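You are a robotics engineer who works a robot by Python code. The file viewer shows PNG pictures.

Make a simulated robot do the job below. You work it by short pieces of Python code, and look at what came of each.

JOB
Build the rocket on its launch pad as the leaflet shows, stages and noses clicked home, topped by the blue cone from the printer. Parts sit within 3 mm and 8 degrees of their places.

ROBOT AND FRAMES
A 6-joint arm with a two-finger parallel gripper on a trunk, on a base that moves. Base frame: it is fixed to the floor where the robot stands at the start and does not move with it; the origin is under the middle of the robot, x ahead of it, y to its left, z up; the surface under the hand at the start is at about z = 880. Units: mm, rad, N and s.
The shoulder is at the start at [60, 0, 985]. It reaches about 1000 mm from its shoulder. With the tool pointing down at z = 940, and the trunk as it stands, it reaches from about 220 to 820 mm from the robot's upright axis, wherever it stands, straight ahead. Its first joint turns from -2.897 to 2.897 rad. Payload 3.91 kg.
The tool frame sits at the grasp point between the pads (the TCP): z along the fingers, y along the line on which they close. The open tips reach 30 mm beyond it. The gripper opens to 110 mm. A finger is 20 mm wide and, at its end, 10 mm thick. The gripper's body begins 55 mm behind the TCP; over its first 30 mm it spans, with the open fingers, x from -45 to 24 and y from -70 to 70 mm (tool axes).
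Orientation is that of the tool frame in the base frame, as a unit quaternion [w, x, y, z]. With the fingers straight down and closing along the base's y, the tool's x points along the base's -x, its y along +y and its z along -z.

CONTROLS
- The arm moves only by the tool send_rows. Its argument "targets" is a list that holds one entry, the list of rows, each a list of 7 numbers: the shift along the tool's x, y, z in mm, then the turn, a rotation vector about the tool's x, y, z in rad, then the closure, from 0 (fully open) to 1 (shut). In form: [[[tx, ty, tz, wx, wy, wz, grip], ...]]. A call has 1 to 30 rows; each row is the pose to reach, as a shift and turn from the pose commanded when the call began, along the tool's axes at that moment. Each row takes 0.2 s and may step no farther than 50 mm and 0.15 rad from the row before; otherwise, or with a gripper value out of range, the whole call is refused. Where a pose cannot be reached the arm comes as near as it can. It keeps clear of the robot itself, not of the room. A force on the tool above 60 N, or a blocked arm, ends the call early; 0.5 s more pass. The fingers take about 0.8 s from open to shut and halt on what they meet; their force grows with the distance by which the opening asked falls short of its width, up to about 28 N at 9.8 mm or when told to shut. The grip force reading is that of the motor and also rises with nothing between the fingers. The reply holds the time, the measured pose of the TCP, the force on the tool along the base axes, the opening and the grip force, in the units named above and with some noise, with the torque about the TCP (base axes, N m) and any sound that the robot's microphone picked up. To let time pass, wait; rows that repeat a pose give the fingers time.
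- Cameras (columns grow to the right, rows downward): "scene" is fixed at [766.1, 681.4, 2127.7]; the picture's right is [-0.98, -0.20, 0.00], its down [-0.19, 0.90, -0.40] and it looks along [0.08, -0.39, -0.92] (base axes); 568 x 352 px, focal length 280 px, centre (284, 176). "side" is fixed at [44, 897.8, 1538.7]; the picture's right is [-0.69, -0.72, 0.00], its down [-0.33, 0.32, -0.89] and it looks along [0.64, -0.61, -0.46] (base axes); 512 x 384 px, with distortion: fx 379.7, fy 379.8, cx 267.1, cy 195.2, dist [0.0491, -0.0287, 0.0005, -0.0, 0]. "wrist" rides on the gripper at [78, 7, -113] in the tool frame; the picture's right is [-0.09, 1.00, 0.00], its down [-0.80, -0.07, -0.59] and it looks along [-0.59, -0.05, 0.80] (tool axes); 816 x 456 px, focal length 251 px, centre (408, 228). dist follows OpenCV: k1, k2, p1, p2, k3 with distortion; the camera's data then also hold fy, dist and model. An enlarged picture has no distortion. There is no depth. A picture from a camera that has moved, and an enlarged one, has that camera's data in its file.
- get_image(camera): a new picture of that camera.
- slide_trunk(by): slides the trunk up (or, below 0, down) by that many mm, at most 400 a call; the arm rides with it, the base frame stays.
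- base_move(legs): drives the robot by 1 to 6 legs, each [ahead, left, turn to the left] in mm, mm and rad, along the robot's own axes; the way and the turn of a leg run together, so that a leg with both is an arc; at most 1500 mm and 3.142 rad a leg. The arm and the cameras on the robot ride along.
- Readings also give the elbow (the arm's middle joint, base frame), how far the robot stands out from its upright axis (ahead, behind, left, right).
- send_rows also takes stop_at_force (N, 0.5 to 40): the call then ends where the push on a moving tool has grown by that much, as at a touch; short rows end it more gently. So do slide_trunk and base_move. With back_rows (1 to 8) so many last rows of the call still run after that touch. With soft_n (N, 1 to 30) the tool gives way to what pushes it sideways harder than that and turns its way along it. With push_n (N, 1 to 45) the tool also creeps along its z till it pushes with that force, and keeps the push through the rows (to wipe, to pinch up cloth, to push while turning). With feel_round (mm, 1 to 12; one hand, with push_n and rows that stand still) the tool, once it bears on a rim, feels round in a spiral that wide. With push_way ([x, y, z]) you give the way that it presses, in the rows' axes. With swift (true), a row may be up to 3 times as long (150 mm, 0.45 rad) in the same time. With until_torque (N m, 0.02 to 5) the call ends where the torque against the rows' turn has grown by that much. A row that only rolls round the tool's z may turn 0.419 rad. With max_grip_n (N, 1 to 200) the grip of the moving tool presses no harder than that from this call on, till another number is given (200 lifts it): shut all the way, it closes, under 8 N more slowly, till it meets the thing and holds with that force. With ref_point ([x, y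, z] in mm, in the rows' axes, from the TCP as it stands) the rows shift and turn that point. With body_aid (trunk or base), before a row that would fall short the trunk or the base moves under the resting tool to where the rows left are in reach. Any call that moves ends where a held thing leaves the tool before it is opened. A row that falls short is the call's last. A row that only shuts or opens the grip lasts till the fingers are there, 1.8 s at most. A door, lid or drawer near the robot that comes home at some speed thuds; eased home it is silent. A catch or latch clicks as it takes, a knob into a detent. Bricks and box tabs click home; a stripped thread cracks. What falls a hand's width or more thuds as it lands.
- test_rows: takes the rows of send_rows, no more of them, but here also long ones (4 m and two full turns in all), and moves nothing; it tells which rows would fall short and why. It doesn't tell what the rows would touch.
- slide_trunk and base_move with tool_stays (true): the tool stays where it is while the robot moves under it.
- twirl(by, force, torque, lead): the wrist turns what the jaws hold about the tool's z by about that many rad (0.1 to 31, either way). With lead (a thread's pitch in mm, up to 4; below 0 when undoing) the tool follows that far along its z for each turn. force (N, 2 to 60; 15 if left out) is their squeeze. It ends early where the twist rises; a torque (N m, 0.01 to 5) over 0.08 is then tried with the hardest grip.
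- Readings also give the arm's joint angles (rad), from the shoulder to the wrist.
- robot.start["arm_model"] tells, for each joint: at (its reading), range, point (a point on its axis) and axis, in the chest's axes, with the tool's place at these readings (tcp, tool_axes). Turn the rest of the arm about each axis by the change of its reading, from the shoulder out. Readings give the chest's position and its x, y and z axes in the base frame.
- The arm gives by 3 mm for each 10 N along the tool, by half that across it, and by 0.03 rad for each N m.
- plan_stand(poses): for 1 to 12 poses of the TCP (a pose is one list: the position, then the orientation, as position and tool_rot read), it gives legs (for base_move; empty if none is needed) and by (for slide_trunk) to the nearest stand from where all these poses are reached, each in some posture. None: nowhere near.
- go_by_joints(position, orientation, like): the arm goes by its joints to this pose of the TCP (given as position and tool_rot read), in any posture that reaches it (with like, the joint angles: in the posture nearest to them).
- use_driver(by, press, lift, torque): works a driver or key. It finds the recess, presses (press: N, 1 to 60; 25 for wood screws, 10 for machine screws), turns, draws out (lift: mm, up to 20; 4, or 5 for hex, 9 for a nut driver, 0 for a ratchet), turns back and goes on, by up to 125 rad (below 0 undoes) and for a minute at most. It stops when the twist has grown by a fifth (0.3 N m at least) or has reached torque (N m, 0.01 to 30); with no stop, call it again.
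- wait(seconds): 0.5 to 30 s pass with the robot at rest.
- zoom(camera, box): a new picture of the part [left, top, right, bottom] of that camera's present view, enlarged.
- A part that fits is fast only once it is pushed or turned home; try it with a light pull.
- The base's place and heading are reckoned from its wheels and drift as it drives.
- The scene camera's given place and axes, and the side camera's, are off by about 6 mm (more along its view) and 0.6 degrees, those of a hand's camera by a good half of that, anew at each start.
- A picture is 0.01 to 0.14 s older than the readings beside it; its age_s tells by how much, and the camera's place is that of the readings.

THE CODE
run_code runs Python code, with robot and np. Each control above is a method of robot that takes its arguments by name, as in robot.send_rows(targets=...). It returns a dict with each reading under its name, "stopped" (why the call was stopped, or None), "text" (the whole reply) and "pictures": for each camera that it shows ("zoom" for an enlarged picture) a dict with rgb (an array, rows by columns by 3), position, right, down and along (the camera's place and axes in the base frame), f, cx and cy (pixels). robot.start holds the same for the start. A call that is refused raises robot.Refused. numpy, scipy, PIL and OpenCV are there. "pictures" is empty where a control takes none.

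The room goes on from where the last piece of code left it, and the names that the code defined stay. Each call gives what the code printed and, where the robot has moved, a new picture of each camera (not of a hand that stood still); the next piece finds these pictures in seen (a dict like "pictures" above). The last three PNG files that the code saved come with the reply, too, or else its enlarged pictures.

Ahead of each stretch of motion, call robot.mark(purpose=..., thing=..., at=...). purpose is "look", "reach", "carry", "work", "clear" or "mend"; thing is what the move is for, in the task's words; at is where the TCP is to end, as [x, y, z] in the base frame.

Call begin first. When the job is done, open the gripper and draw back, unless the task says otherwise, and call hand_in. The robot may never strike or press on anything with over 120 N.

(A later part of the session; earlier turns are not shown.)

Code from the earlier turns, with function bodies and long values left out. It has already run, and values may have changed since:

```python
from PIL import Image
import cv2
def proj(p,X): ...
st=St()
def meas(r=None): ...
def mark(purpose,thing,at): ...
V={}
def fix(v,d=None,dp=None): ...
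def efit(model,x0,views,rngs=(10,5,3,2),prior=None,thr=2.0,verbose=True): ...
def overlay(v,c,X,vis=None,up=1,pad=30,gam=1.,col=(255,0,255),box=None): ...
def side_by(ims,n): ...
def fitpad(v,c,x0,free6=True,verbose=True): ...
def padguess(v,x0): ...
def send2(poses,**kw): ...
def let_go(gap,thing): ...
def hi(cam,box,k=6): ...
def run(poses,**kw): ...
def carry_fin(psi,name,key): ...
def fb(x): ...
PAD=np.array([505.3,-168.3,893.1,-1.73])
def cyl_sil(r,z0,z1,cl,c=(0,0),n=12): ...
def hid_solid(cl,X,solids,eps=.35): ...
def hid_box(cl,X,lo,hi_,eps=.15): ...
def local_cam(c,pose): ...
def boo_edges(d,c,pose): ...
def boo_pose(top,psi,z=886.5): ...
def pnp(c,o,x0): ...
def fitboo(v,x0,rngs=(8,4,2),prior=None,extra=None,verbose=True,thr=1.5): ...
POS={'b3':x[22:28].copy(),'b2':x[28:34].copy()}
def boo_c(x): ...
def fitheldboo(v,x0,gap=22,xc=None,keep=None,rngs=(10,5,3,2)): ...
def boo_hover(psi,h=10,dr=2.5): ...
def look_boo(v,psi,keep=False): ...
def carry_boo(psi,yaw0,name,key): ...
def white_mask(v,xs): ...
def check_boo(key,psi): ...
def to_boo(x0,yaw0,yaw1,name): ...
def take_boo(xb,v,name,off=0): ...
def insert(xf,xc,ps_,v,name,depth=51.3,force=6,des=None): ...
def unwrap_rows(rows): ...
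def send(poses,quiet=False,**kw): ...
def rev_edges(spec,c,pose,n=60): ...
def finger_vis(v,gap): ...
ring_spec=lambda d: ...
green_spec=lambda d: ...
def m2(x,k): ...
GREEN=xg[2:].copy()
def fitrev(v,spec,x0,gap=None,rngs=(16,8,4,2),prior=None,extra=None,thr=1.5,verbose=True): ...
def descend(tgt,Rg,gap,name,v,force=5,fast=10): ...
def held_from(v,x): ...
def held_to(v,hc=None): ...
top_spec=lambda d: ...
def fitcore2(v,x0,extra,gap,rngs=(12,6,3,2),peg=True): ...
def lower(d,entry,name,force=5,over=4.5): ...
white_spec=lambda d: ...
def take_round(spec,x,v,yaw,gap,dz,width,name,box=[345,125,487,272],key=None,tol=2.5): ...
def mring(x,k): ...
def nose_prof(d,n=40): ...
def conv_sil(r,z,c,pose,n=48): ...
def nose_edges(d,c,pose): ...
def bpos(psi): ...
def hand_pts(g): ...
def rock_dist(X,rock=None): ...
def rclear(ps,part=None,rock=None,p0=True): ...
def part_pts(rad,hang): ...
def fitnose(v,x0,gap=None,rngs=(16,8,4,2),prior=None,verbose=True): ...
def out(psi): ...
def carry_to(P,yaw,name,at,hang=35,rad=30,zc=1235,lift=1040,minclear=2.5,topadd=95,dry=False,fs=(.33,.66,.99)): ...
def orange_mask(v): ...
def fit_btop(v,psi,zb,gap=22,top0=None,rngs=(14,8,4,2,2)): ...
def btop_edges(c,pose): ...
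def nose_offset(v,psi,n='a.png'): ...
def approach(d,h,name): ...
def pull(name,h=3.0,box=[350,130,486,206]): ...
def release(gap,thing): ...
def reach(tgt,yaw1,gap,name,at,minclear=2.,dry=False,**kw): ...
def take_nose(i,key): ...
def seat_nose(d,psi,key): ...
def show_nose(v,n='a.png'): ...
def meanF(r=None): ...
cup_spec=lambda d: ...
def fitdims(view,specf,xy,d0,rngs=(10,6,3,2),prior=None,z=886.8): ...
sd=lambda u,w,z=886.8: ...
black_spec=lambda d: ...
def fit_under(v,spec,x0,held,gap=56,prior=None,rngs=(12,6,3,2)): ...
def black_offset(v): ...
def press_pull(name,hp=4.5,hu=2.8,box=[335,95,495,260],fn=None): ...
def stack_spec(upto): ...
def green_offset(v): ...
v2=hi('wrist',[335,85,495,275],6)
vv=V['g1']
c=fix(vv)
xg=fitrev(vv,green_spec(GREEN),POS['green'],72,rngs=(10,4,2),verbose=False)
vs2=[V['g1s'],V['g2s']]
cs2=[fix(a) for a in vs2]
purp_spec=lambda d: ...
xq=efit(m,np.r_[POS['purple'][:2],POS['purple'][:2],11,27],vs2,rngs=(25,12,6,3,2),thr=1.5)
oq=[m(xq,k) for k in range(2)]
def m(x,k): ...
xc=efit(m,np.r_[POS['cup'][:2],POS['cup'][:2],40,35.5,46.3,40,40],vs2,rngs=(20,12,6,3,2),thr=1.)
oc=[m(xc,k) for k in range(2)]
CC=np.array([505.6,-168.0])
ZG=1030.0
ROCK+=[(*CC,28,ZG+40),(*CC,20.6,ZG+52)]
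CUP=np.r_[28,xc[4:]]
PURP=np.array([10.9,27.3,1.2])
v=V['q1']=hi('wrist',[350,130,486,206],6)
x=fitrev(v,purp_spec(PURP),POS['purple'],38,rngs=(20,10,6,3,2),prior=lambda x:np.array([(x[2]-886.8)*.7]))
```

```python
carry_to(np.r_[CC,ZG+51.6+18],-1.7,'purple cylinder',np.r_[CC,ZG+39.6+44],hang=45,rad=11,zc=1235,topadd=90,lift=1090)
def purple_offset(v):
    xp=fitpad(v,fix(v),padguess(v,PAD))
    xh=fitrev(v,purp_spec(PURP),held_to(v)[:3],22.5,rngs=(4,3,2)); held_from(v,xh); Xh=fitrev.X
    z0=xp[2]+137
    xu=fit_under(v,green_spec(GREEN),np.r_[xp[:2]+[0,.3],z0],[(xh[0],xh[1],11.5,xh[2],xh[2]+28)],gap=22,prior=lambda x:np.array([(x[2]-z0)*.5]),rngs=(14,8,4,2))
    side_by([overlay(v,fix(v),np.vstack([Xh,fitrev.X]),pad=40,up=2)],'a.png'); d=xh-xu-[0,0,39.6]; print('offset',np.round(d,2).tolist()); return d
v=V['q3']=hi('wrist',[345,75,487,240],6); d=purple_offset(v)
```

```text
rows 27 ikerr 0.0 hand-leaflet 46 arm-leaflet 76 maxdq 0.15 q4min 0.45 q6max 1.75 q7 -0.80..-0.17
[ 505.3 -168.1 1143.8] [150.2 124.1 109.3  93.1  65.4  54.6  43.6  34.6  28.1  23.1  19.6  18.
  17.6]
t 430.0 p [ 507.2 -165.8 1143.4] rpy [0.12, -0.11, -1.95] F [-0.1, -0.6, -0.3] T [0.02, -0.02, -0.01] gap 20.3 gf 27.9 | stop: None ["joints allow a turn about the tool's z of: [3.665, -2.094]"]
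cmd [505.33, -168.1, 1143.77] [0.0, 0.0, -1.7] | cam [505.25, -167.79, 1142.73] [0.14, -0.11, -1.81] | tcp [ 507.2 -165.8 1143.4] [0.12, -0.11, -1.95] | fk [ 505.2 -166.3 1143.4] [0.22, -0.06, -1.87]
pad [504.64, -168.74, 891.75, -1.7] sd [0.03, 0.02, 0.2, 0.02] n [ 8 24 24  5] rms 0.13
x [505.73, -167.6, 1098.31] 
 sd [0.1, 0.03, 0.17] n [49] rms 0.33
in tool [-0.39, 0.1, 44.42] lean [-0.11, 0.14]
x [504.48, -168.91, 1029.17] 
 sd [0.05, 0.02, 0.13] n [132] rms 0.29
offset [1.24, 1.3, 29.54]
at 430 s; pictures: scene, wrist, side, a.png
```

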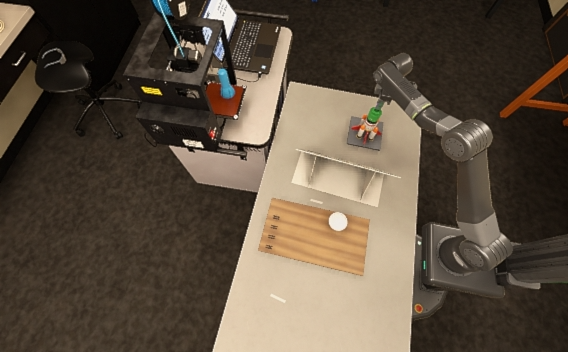

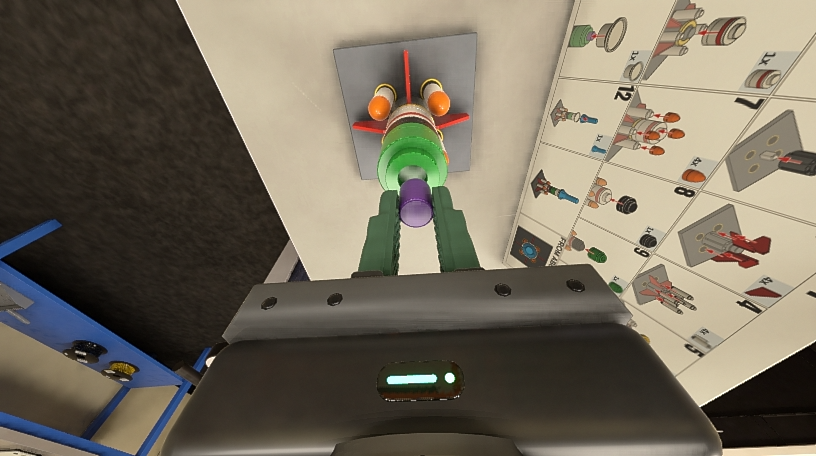

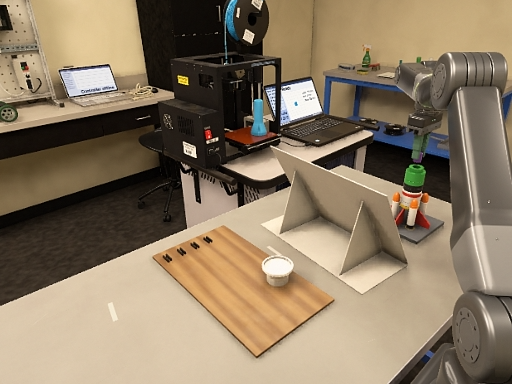

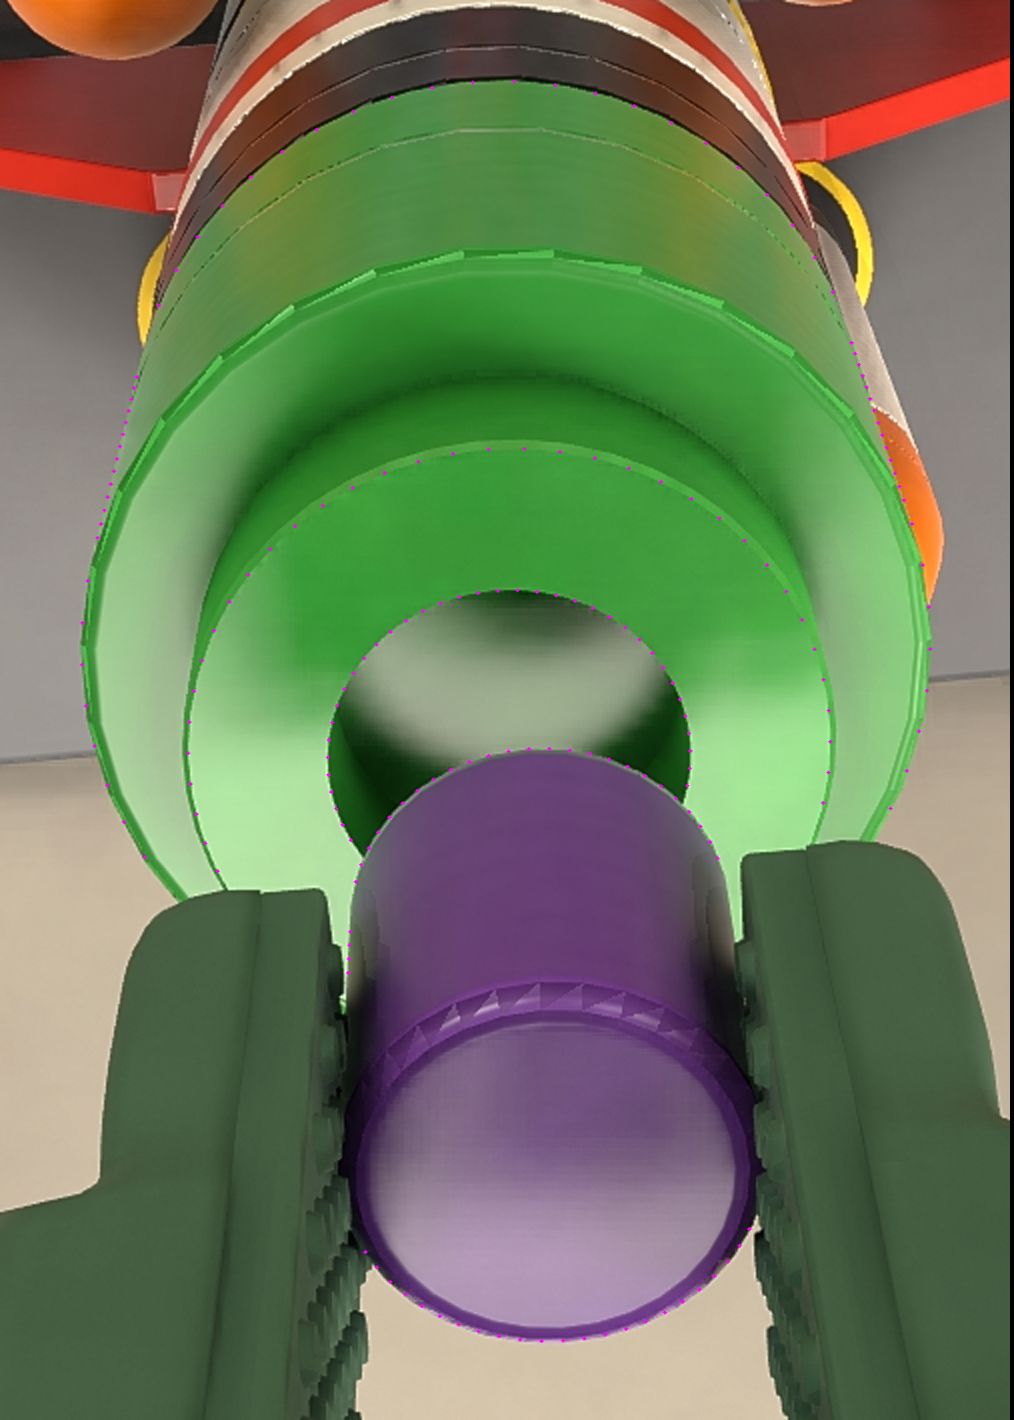

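```python
approach(d,17.5,'purple cylinder')
v=V['q4']=hi('wrist',[345,75,487,240],6); d=purple_offset(v)
Image.open('a.png').crop((150,450,900,1100)).save('a.png')
```

```text
t 431.2 p [ 504.8 -166.2 1131.3] rpy [0.12, -0.11, -1.95] F [0.2, 0.0, 0.0] T [0.0, -0.02, -0.01] gap 20.3 gf 28.1 | stop: None ["joints allow a turn about the tool's z of: [3.665, -2.094]"]
pad [505.43, -169.58, 893.27, -1.75] sd [0.03, 0.01, 0.18, 0.02] n [ 8 28 24  7] rms 0.19
x [505.13, -168.42, 1087.81] 
 sd [0.11, 0.03, 0.17] n [49] rms 0.46
in tool [-0.41, 0.12, 44.47] lean [-0.14, 0.08]
x [505.3, -169.6, 1030.65] 
 sd [0.05, 0.02, 0.15] n [108] rms 0.32
offset [-0.17, 1.18, 17.56]
at 431 s; pictures: scene, wrist, side, a.png
```

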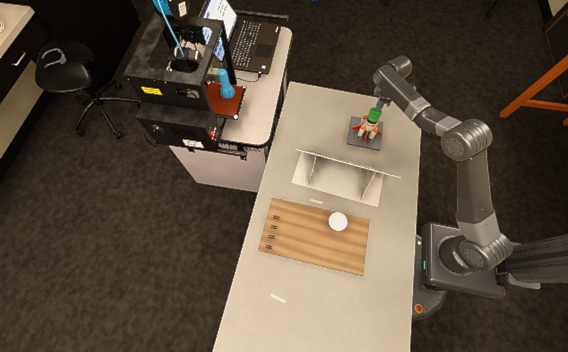

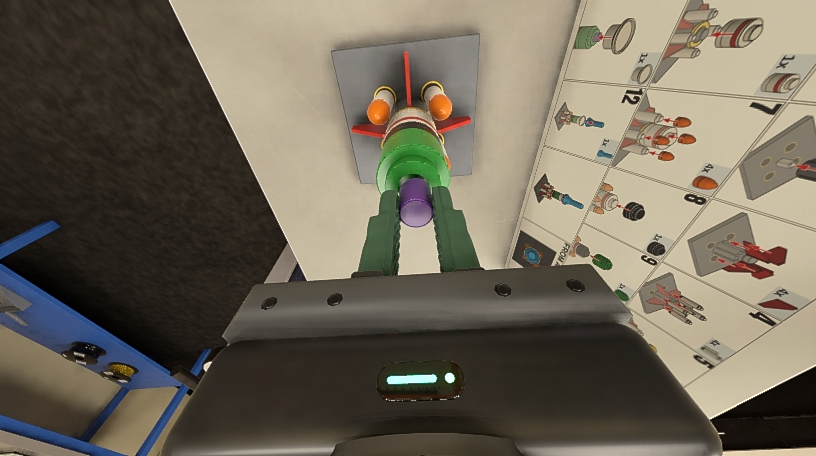

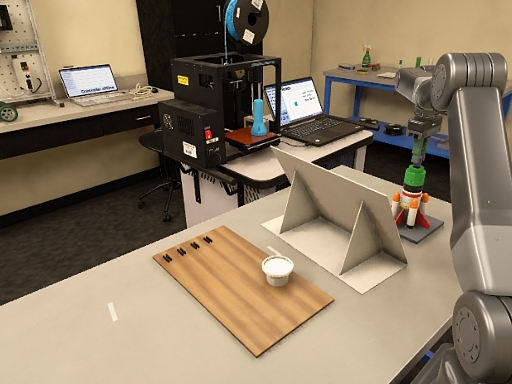

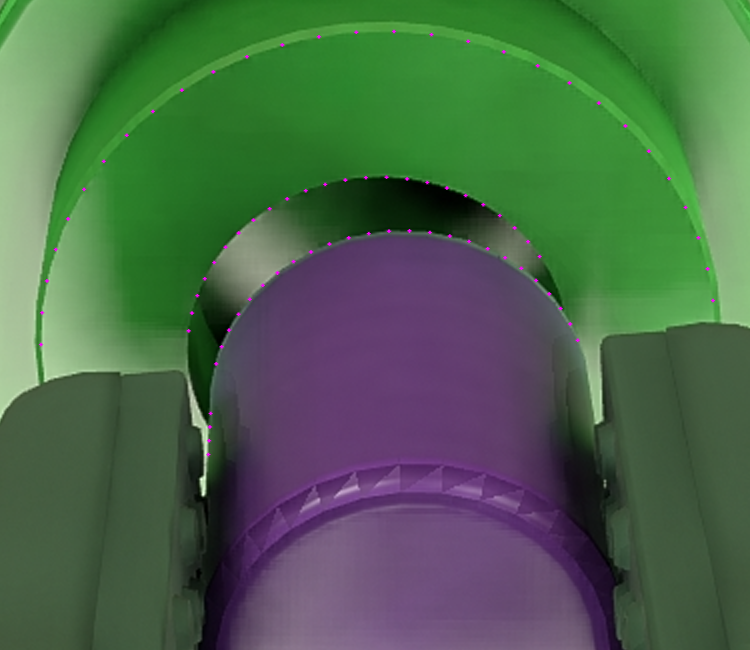

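```python
hrem=lower(d,12.2,'purple cylinder',force=4.5,over=4)
v=V['q5']=hi('wrist',[345,75,487,240],6); d2=purple_offset(v)
Image.open('a.png').crop((150,450,900,1100)).save('a.png')
```

```text
t 434.3 p [ 504.4 -169.1 1113.4] rpy [0.12, -0.11, -1.95] F [0.3, -0.4, -0.6] T [-0.02, -0.04, -0.03] gap 20.3 gf 27.7 | stop: stopped in row 13: the force on the tool changed by as much as was asked; the commanded pose now lies on the row's line, as far along as the tool got ["joints allow a turn about the tool's z of: [3.665, -2.094]", "stopped in row 13: the force on the tool changed by as much as was asked; the commanded pose now lies on the row's line, as far along as the tool got"]
went down 17.9 of 17.6
pad [505.55, -166.99, 892.82, -1.66] sd [0.03, 0.01, 0.17, 0.02] n [ 7 28 24  7] rms 0.17
x [503.07, -167.97, 1072.08] 
 sd [1.16, 0.07, 1.53] n [20] rms 0.45
in tool [1.5, 0.07, 42.04] lean [-0.26, 0.27]
x [505.03, -167.57, 1030.16] 
 sd [0.05, 0.02, 0.15] n [76] rms 0.38
offset [-1.96, -0.4, 2.31]
at 434 s; pictures: scene, wrist, side, a.png
```

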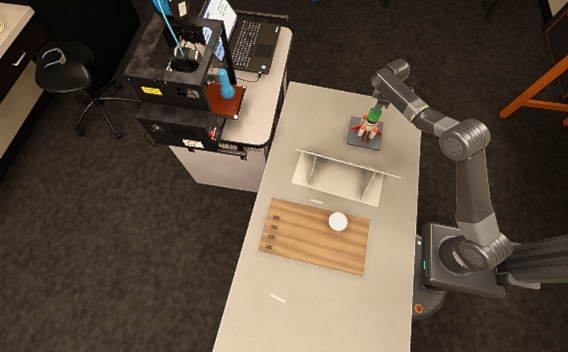

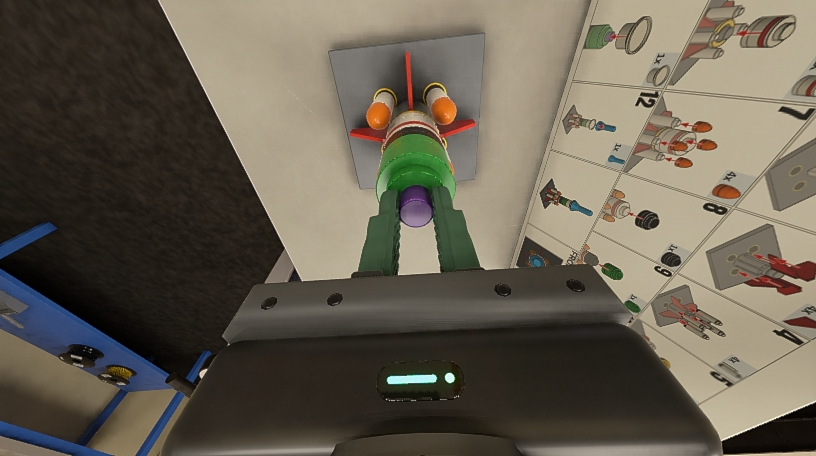

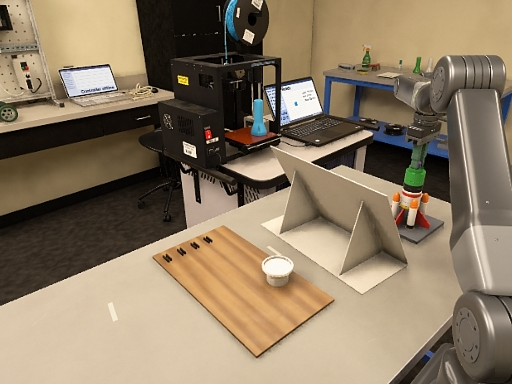

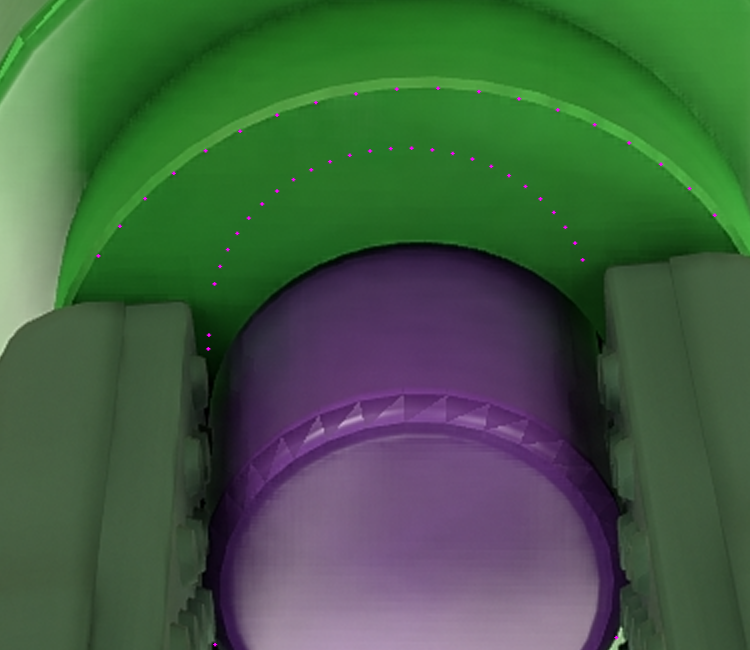

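```python
let_go(33,'purple cylinder')
CC=np.array([505.3,-168.4]); ROCK.append((*CC,11,ZG+68))
reach(POS['cup']+[0,0,43+48],0,98,'white cup',POS['cup']+[0,0,43],rise=70,zc=1230)
v=V['c1']=hi('wrist',[335,100,495,250],6)
x=fitrev(v,cup_spec(CUP),POS['cup'],98,rngs=(20,10,6,3,2),thr=1.,prior=lambda x:np.array([(x[2]-886.8)*.7]))
side_by([overlay(v,fix(v),fitrev.X,pad=80)],'a.png')
```

```text
t 435.1 p [ 506.  -168.5 1113. ] rpy [0.23, -0.11, -1.95] F [0.3, 0.1, 0.0] T [-0.01, 0.0, -0.04] gap 33.6 gf 0.0 | stop: None ['mean force: [0.23, -0.18, 0.14]', "joints allow a turn about the tool's z of: [3.665, -2.094]"]
rows 24 ikerr 0.0 hand-leaflet 55 arm-leaflet 114 maxdq 0.11 q4min 0.56 q6max 1.65 q7 -0.80..0.03
[  3.3   8.3  39.6  66.   86.3 115.6 148.4 182.5 217.1]
t 440.9 p [591.4 337.8 980. ] rpy [-0.11, 0.23, -0.11] F [0.2, 0.2, -0.4] T [-0.02, 0.01, 0.0] gap 98.4 gf 0.0 | stop: None ["joints allow a turn about the tool's z of: [2.967, -2.967]"]
cmd [590.6, 335.4, 977.8] [0.0, 0.0, 0.0] | cam [591.42, 336.64, 980.4] [-0.15, 0.09, -0.05] | tcp [591.4 337.8 980. ] [-0.11, 0.23, -0.11] | fk [592.5 338.3 981.3] [-0.15, 0.14, -0.16]
x [590.81, 335.4, 887.78] 
 sd [0.03, 0.02, 0.05] n [145] rms 0.47
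at 441 s; pictures: scene, wrist, side, a.png
```

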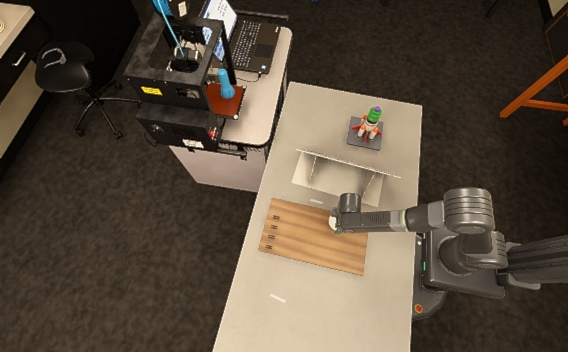

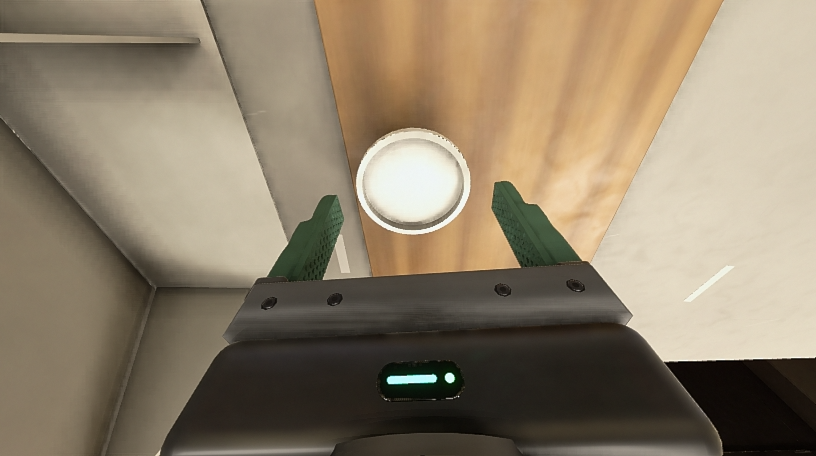

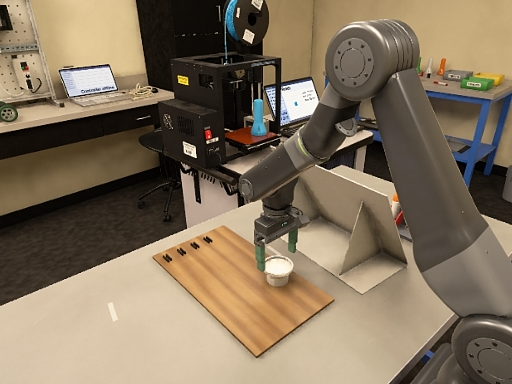

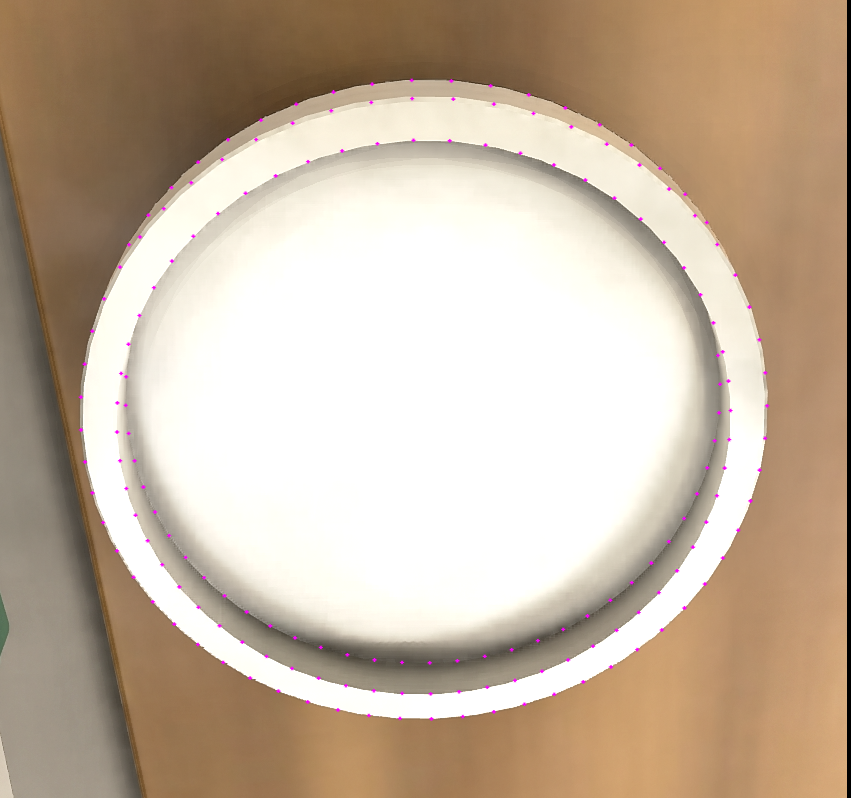

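```python
w=take_round(cup_spec(CUP),x[:3],v,0,98,44,80.5,'white cup',box=[325,130,505,280],key='c2')
x5=fitrev(w,cup_spec(CUP),held_to(w),80.5,rngs=(3,2),thr=1.)
```

```text
t 443.3 p [590.  336.  929.1] rpy [-0.11, 0.23, -0.11] F [0.0, 0.5, -0.8] T [0.04, -0.02, -0.01] gap 98.4 gf 0.1 | stop: None ["joints allow a turn about the tool's z of: [2.967, -2.967]"]
x [589.74, 335.96, 888.27] 
 sd [0.02, 0.01, 0.04] n [120] rms 0.52
in tool [-1.2, 0.83, 42.88] lean [0.13, -0.24]
t 444.6 p [590.2 335.1 930. ] rpy [0.11, -0.11, -0.23] F [-0.7, -0.1, 2.6] T [0.08, -0.02, -0.03] gap 78.6 gf 27.7 | stop: None ['mean force: [-0.23, 0.21, 1.09]', "joints allow a turn about the tool's z of: [2.967, -2.967]"]
x [591.45, 334.53, 886.83] 
 sd [0.03, 0.02, 0.04] n [115] rms 0.54
in tool [-1.36, 0.09, 43.52] lean [-0.11, 0.0]
x [591.48, 334.52, 886.81, -0.0, -0.02] 
 sd [0.05, 0.04, 0.04, 0.06, 0.04] n [116] rms 0.53
at 445 s; pictures: scene, wrist, side, b.png
```

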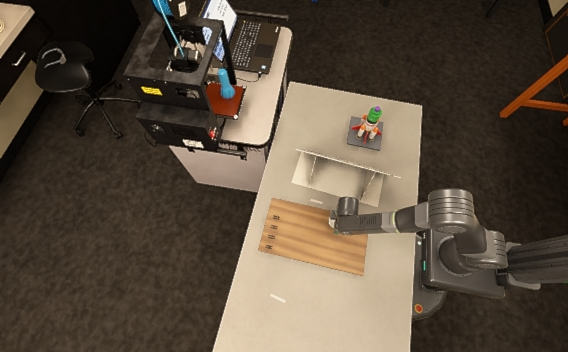

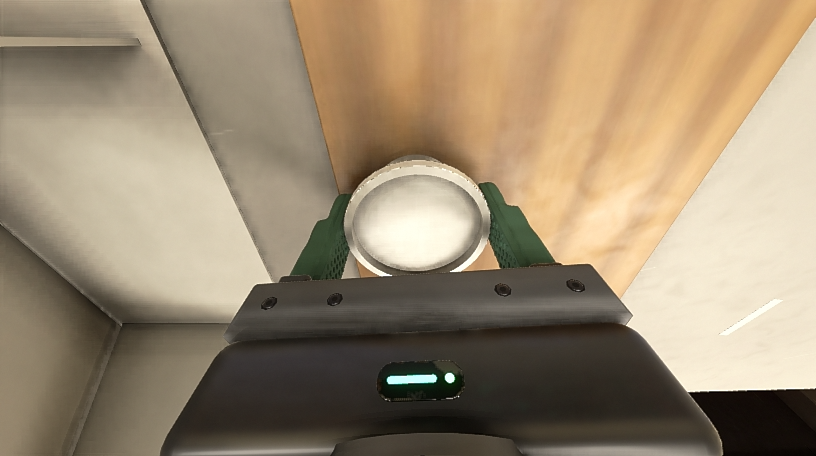

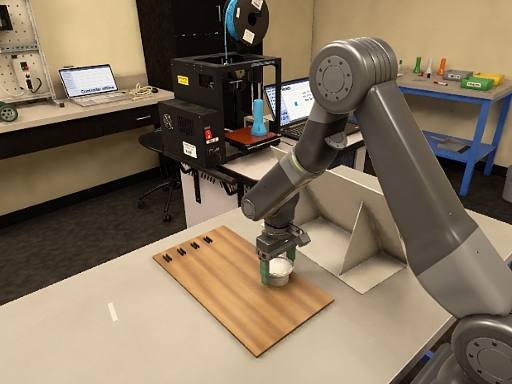

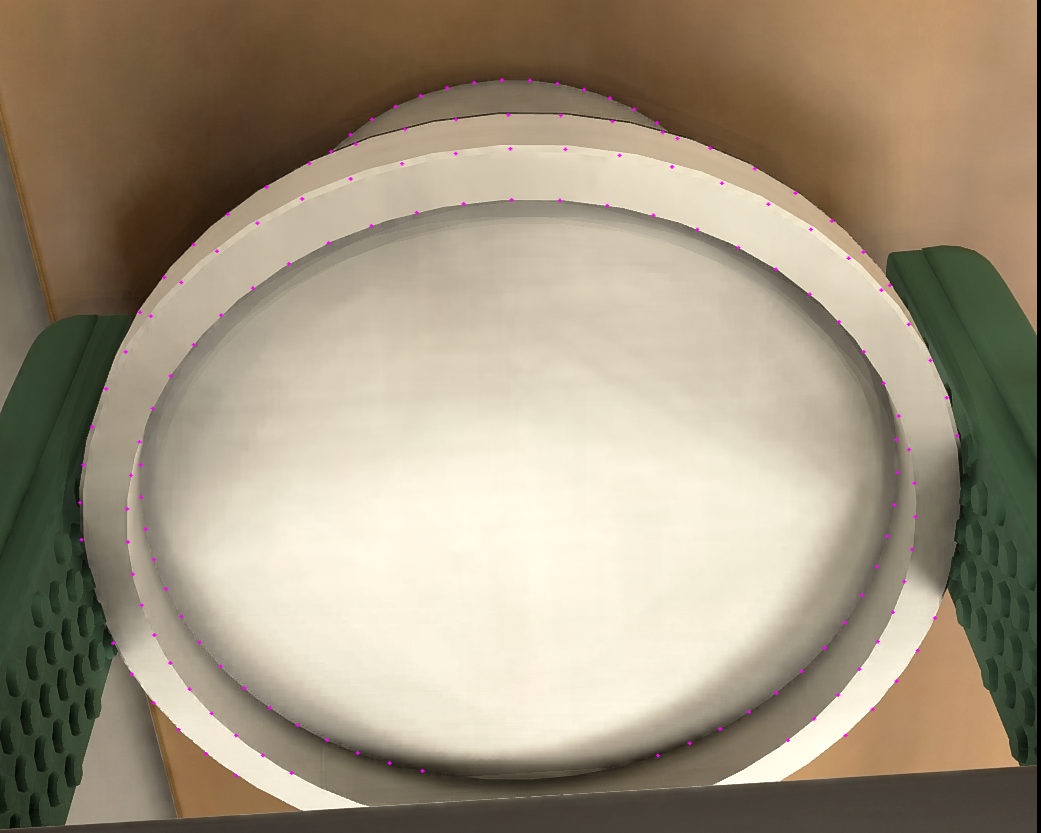

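```python
carry_to(np.r_[CC,ZG+40+39],-1.7,'white cup',np.r_[CC,ZG+40+43.5],hang=44,rad=40,zc=1240,topadd=88,lift=1080)
def cup_offset(v):
    xp=fitpad(v,fix(v),padguess(v,PAD))
    xh=fitrev(v,cup_spec(CUP),held_to(v),80.5,rngs=(4,3,2),thr=1.); held_from(v,xh); Xh=fitrev.X
    z0=xp[2]+137.3
    gs=dict(sil=[(28,2,38)],circ=[(28,38.8,'far'),(28,0,'near'),(28,39.0,'near'),(20.1,51.6,'all')],solid=[(28,0,38.8),(20.1,38.8,51.6)])
    held=[(xh[0],xh[1],28.5,xh[2],xh[2]+40),(xh[0],xh[1],40.5,xh[2]+39,xh[2]+47)]
    xu=fit_under(v,gs,np.r_[xp[:2]+[-.3,-.3],z0],held,gap=80,prior=lambda x:np.array([(x[2]-z0)*3]),rngs=(10,6,3,2))
    X=np.vstack([Xh,fitrev.X]); uv=proj(fix(v),fitrev.X); box=[int(uv[:,0].min()-60),int(max(0,uv[:,1].min()-110)),int(uv[:,0].max()+60),int(uv[:,1].max()+100)]
    side_by([overlay(v,fix(v),X,box=box,up=2)],'a.png'); d=xh[:3]-xu-[0,0,39.6]; print('offset',np.round(d,2).tolist()); return d
v=V['c3']=hi('wrist',[325,70,505,280],6); d=cup_offset(v)
```

```text
rows 28 ikerr 0.0 hand-leaflet 51 arm-leaflet 109 maxdq 0.14 q4min 0.43 q6max 1.77 q7 -0.80..0.03
[ 503.9 -168.4 1152.5] [127.7 106.1  98.5  84.8  58.4  48.   37.   28.   21.5  16.5  13.   11.4
  11. ]
t 451.2 p [ 505.4 -166.9 1152.8] rpy [0.35, -0.11, -1.49] F [-0.5, 0.2, -0.2] T [-0.03, 0.0, -0.02] gap 78.6 gf 27.9 | stop: None ["joints allow a turn about the tool's z of: [3.665, -2.094]"]
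cmd [503.94, -168.45, 1152.52] [0.0, 0.0, -1.7] | cam [503.98, -168.09, 1152.64] [0.19, -0.05, -1.52] | tcp [ 505.4 -166.9 1152.8] [0.35, -0.11, -1.49] | fk [ 505.3 -167.3 1153.2] [0.26, -0.02, -1.47]
pad [504.51, -168.97, 892.46, -1.76] sd [0.03, 0.02, 0.2, 0.02] n [ 9 28 25  8] rms 0.16
x [505.42, -167.93, 1109.13, 0.14, 0.08] 
 sd [0.04, 0.04, 0.04, 0.06, 0.04] n [117] rms 0.45
in tool [-1.4, 0.05, 43.51] lean [-0.13, 0.06]
x [504.42, -169.1, 1029.5] 
 sd [0.06, 0.02, 0.2] n [85] rms 0.42
offset [1.0, 1.16, 40.02]
at 451 s; pictures: scene, wrist, side, a.png
```

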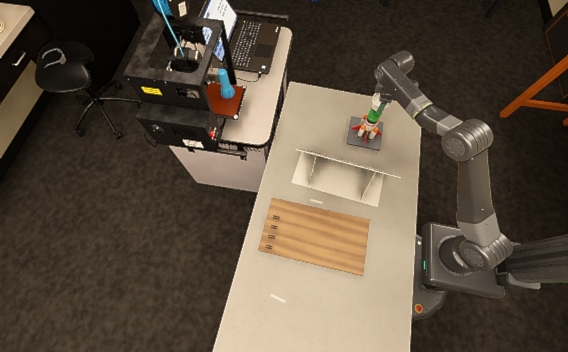

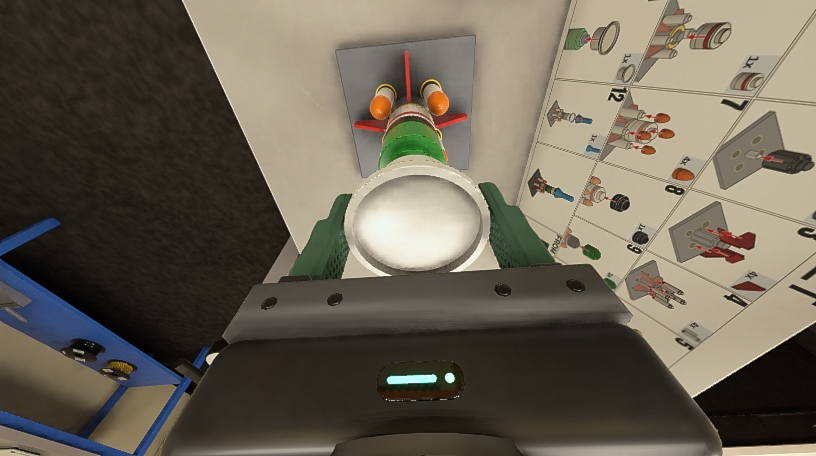

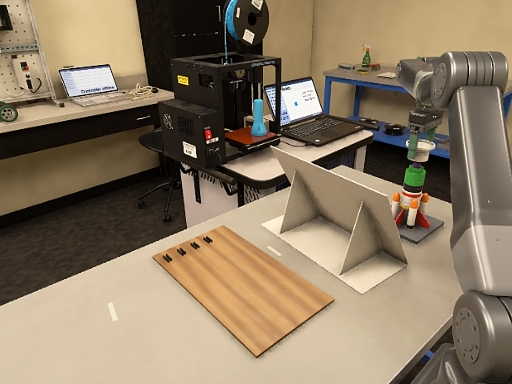

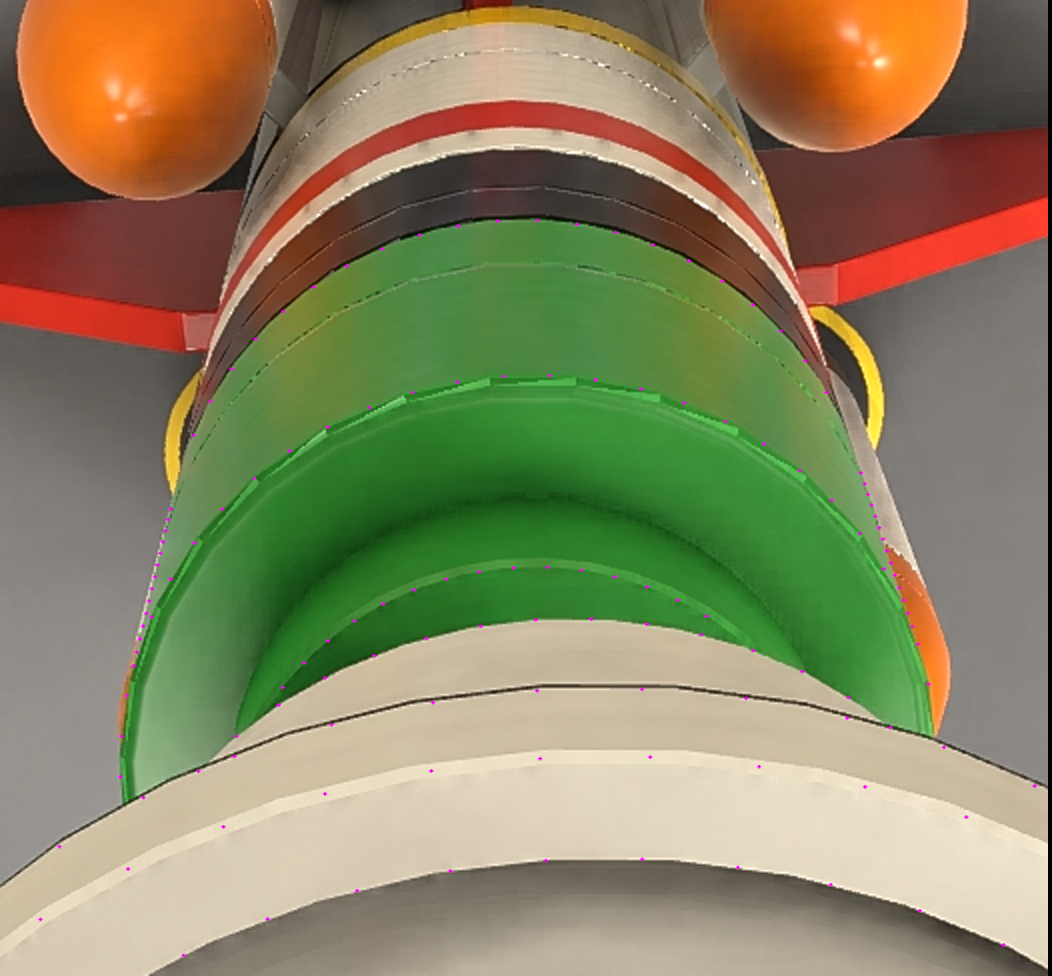

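```python
approach(d+[.2,.3,0],18,'white cup')
v=V['c4']=hi('wrist',[325,70,505,280],6); d=cup_offset(v)
```

```text
t 452.7 p [ 502.2 -171.  1128.8] rpy [0.35, -0.11, -1.49] F [-0.4, -0.1, -0.9] T [-0.01, 0.02, -0.03] gap 78.6 gf 27.9 | stop: None ["joints allow a turn about the tool's z of: [3.665, -2.094]"]
pad [506.24, -169.07, 893.43, -1.66] sd [0.03, 0.01, 0.17, 0.02] n [ 7 28 25  7] rms 0.13
x [504.09, -171.23, 1086.21, 0.16, 0.03] 
 sd [0.04, 0.04, 0.04, 0.06, 0.04] n [115] rms 0.45
in tool [-1.39, 0.05, 43.51] lean [-0.14, 0.06]
x [505.92, -169.23, 1030.73] 
 sd [0.07, 0.03, 0.23] n [55] rms 0.41
offset [-1.83, -2.0, 15.88]
at 453 s; pictures: scene, wrist, side, a.png
```

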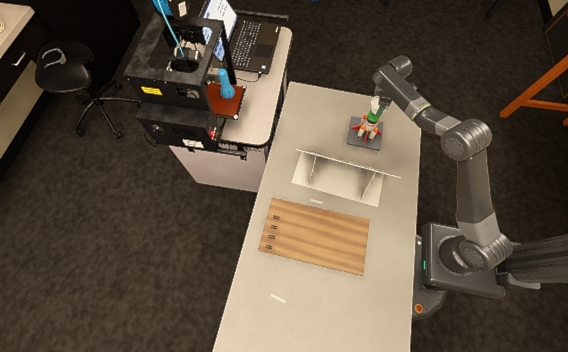

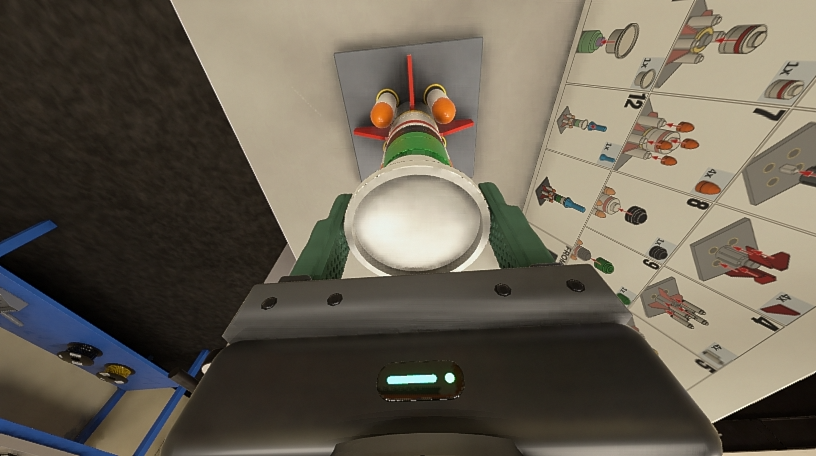

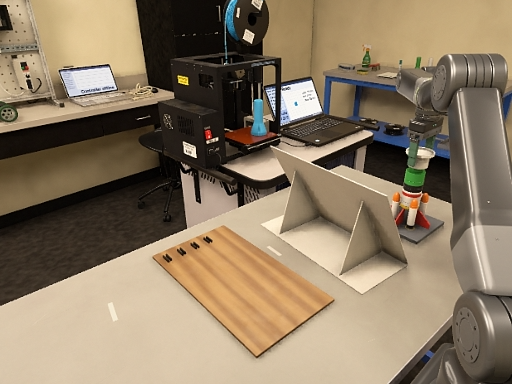

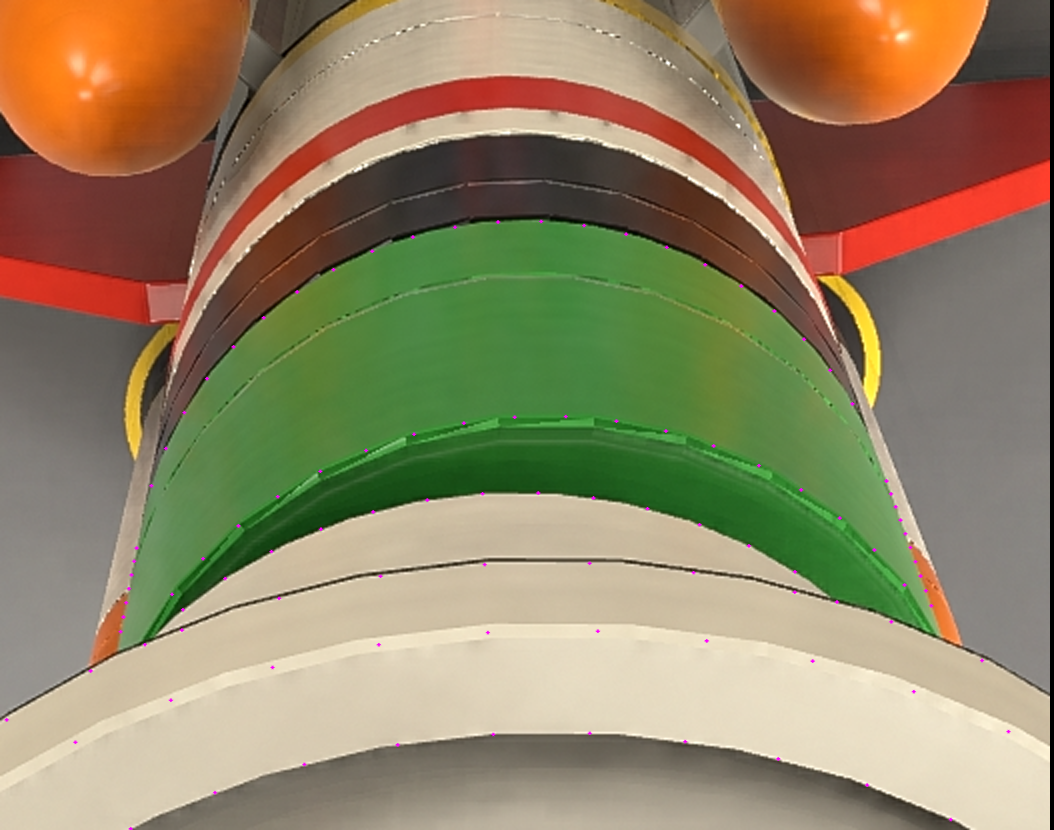

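```python
p0=st.p.copy(); e=-np.array([d[0],d[1],0]); mark('carry','white cup',meas()[0]+e-[0,0,d[2]])
r=send2([(p0+e*s-[0,0,1.6*s],st.R,1) for s in (.5,.9,1)],stop_at_force=4)
v=V['c5']=hi('wrist',[325,70,505,280],6); d=cup_offset(v)
```

```text
t 453.5 p [ 504.6 -167.3 1129.1] rpy [0.35, -0.11, -1.49] F [0.2, -0.4, 0.6] T [-0.02, 0.0, 0.02] gap 78.6 gf 27.9 | stop: None ["joints allow a turn about the tool's z of: [3.665, -2.094]"]
pad [505.23, -168.75, 891.84, -1.73] sd [0.03, 0.01, 0.18, 0.02] n [ 7 28 24  7] rms 0.15
x [504.75, -168.31, 1085.24, 0.16, 0.15] 
 sd [0.04, 0.04, 0.04, 0.06, 0.04] n [118] rms 0.45
in tool [-1.39, 0.04, 43.52] lean [-0.14, 0.06]
x [505.22, -169.0, 1029.23] 
 sd [0.07, 0.03, 0.24] n [57] rms 0.48
offset [-0.46, 0.69, 16.41]
at 454 s; pictures: scene, wrist, side, a.png
```

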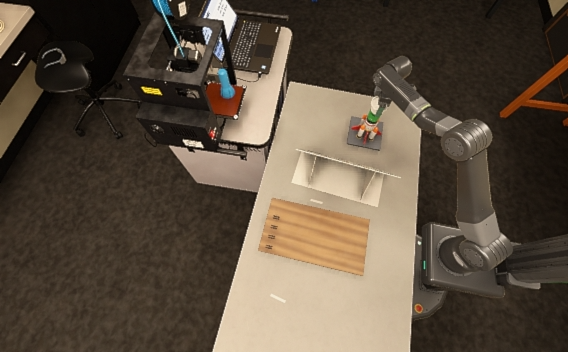

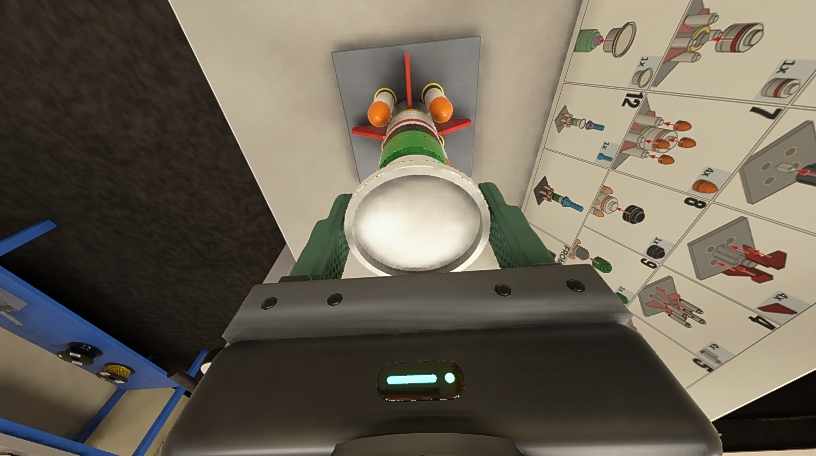

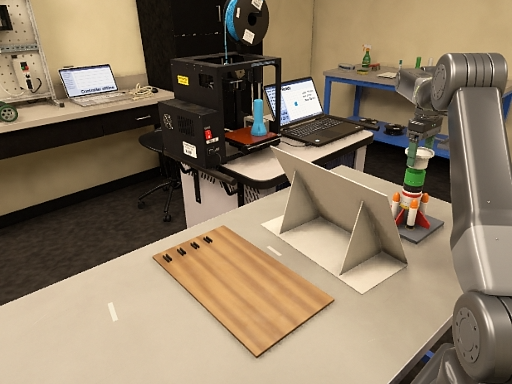

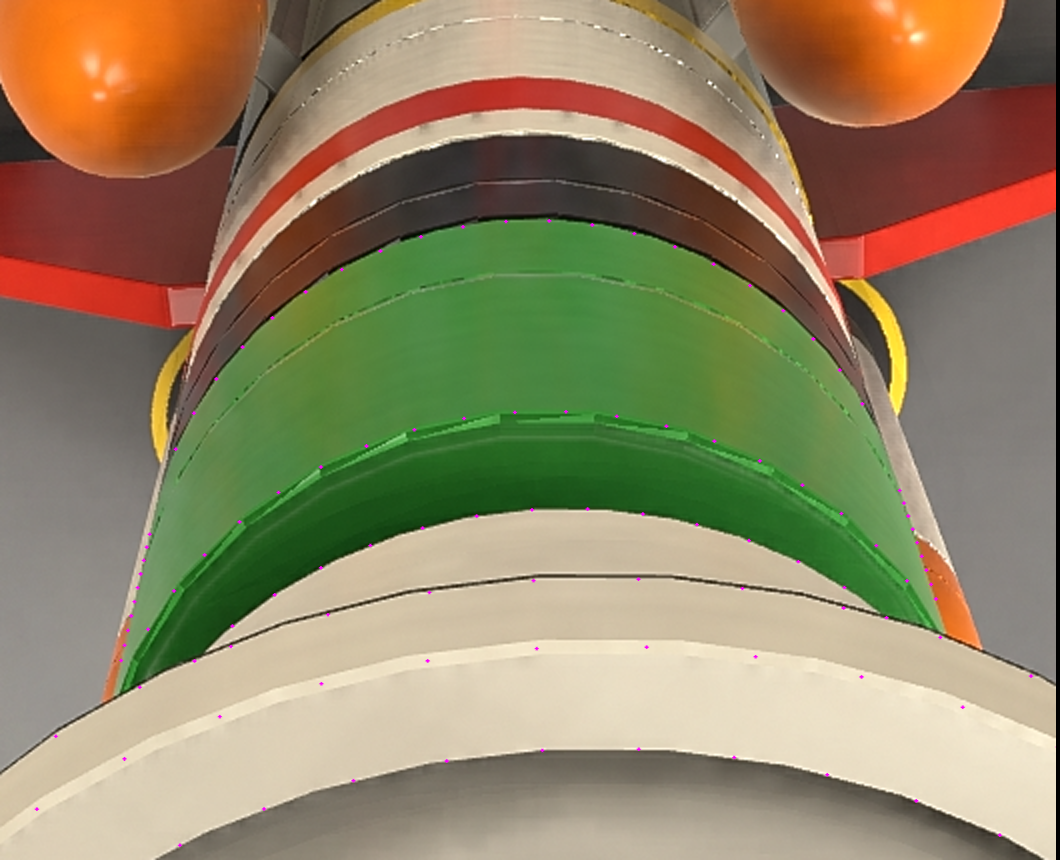

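```python
hrem=lower(d*[.8,.7,1],12.2,'white cup',force=8,over=6.5); snap='snap' in st.last['text']
v=V['c6']=hi('wrist',[325,70,505,280],6); d2=cup_offset(v)
```

```text
t 455.6 p [ 505.2 -167.9 1125.1] rpy [0.23, -0.11, -1.49] F [0.3, -0.9, 1.6] T [-0.05, 0.0, 0.0] gap 78.6 gf 27.8 | stop: stopped in row 8: the force on the tool changed by as much as was asked; the commanded pose now lies on the row's line, as far along as the tool got ["joints allow a turn about the tool's z of: [3.665, -2.094]", "stopped in row 8: the force on the tool changed by as much as was asked; the commanded pose now lies on the row's line, as far along as the tool got"]
went down 4.0 of 16.4
pad [503.7, -167.1, 891.7, -1.71] sd [0.03, 0.01, 0.18, 0.02] n [ 7 28 24  7] rms 0.17
x [504.22, -166.46, 1081.09, 0.01, 0.48] 
 sd [0.04, 0.04, 0.04, 0.06, 0.04] n [117] rms 0.47
in tool [-1.14, 0.02, 43.49] lean [-0.48, 0.1]
x [503.55, -167.0, 1028.97] 
 sd [0.06, 0.03, 0.23] n [56] rms 0.39
offset [0.67, 0.54, 12.52]
at 456 s; pictures: scene, wrist, side, a.png
```

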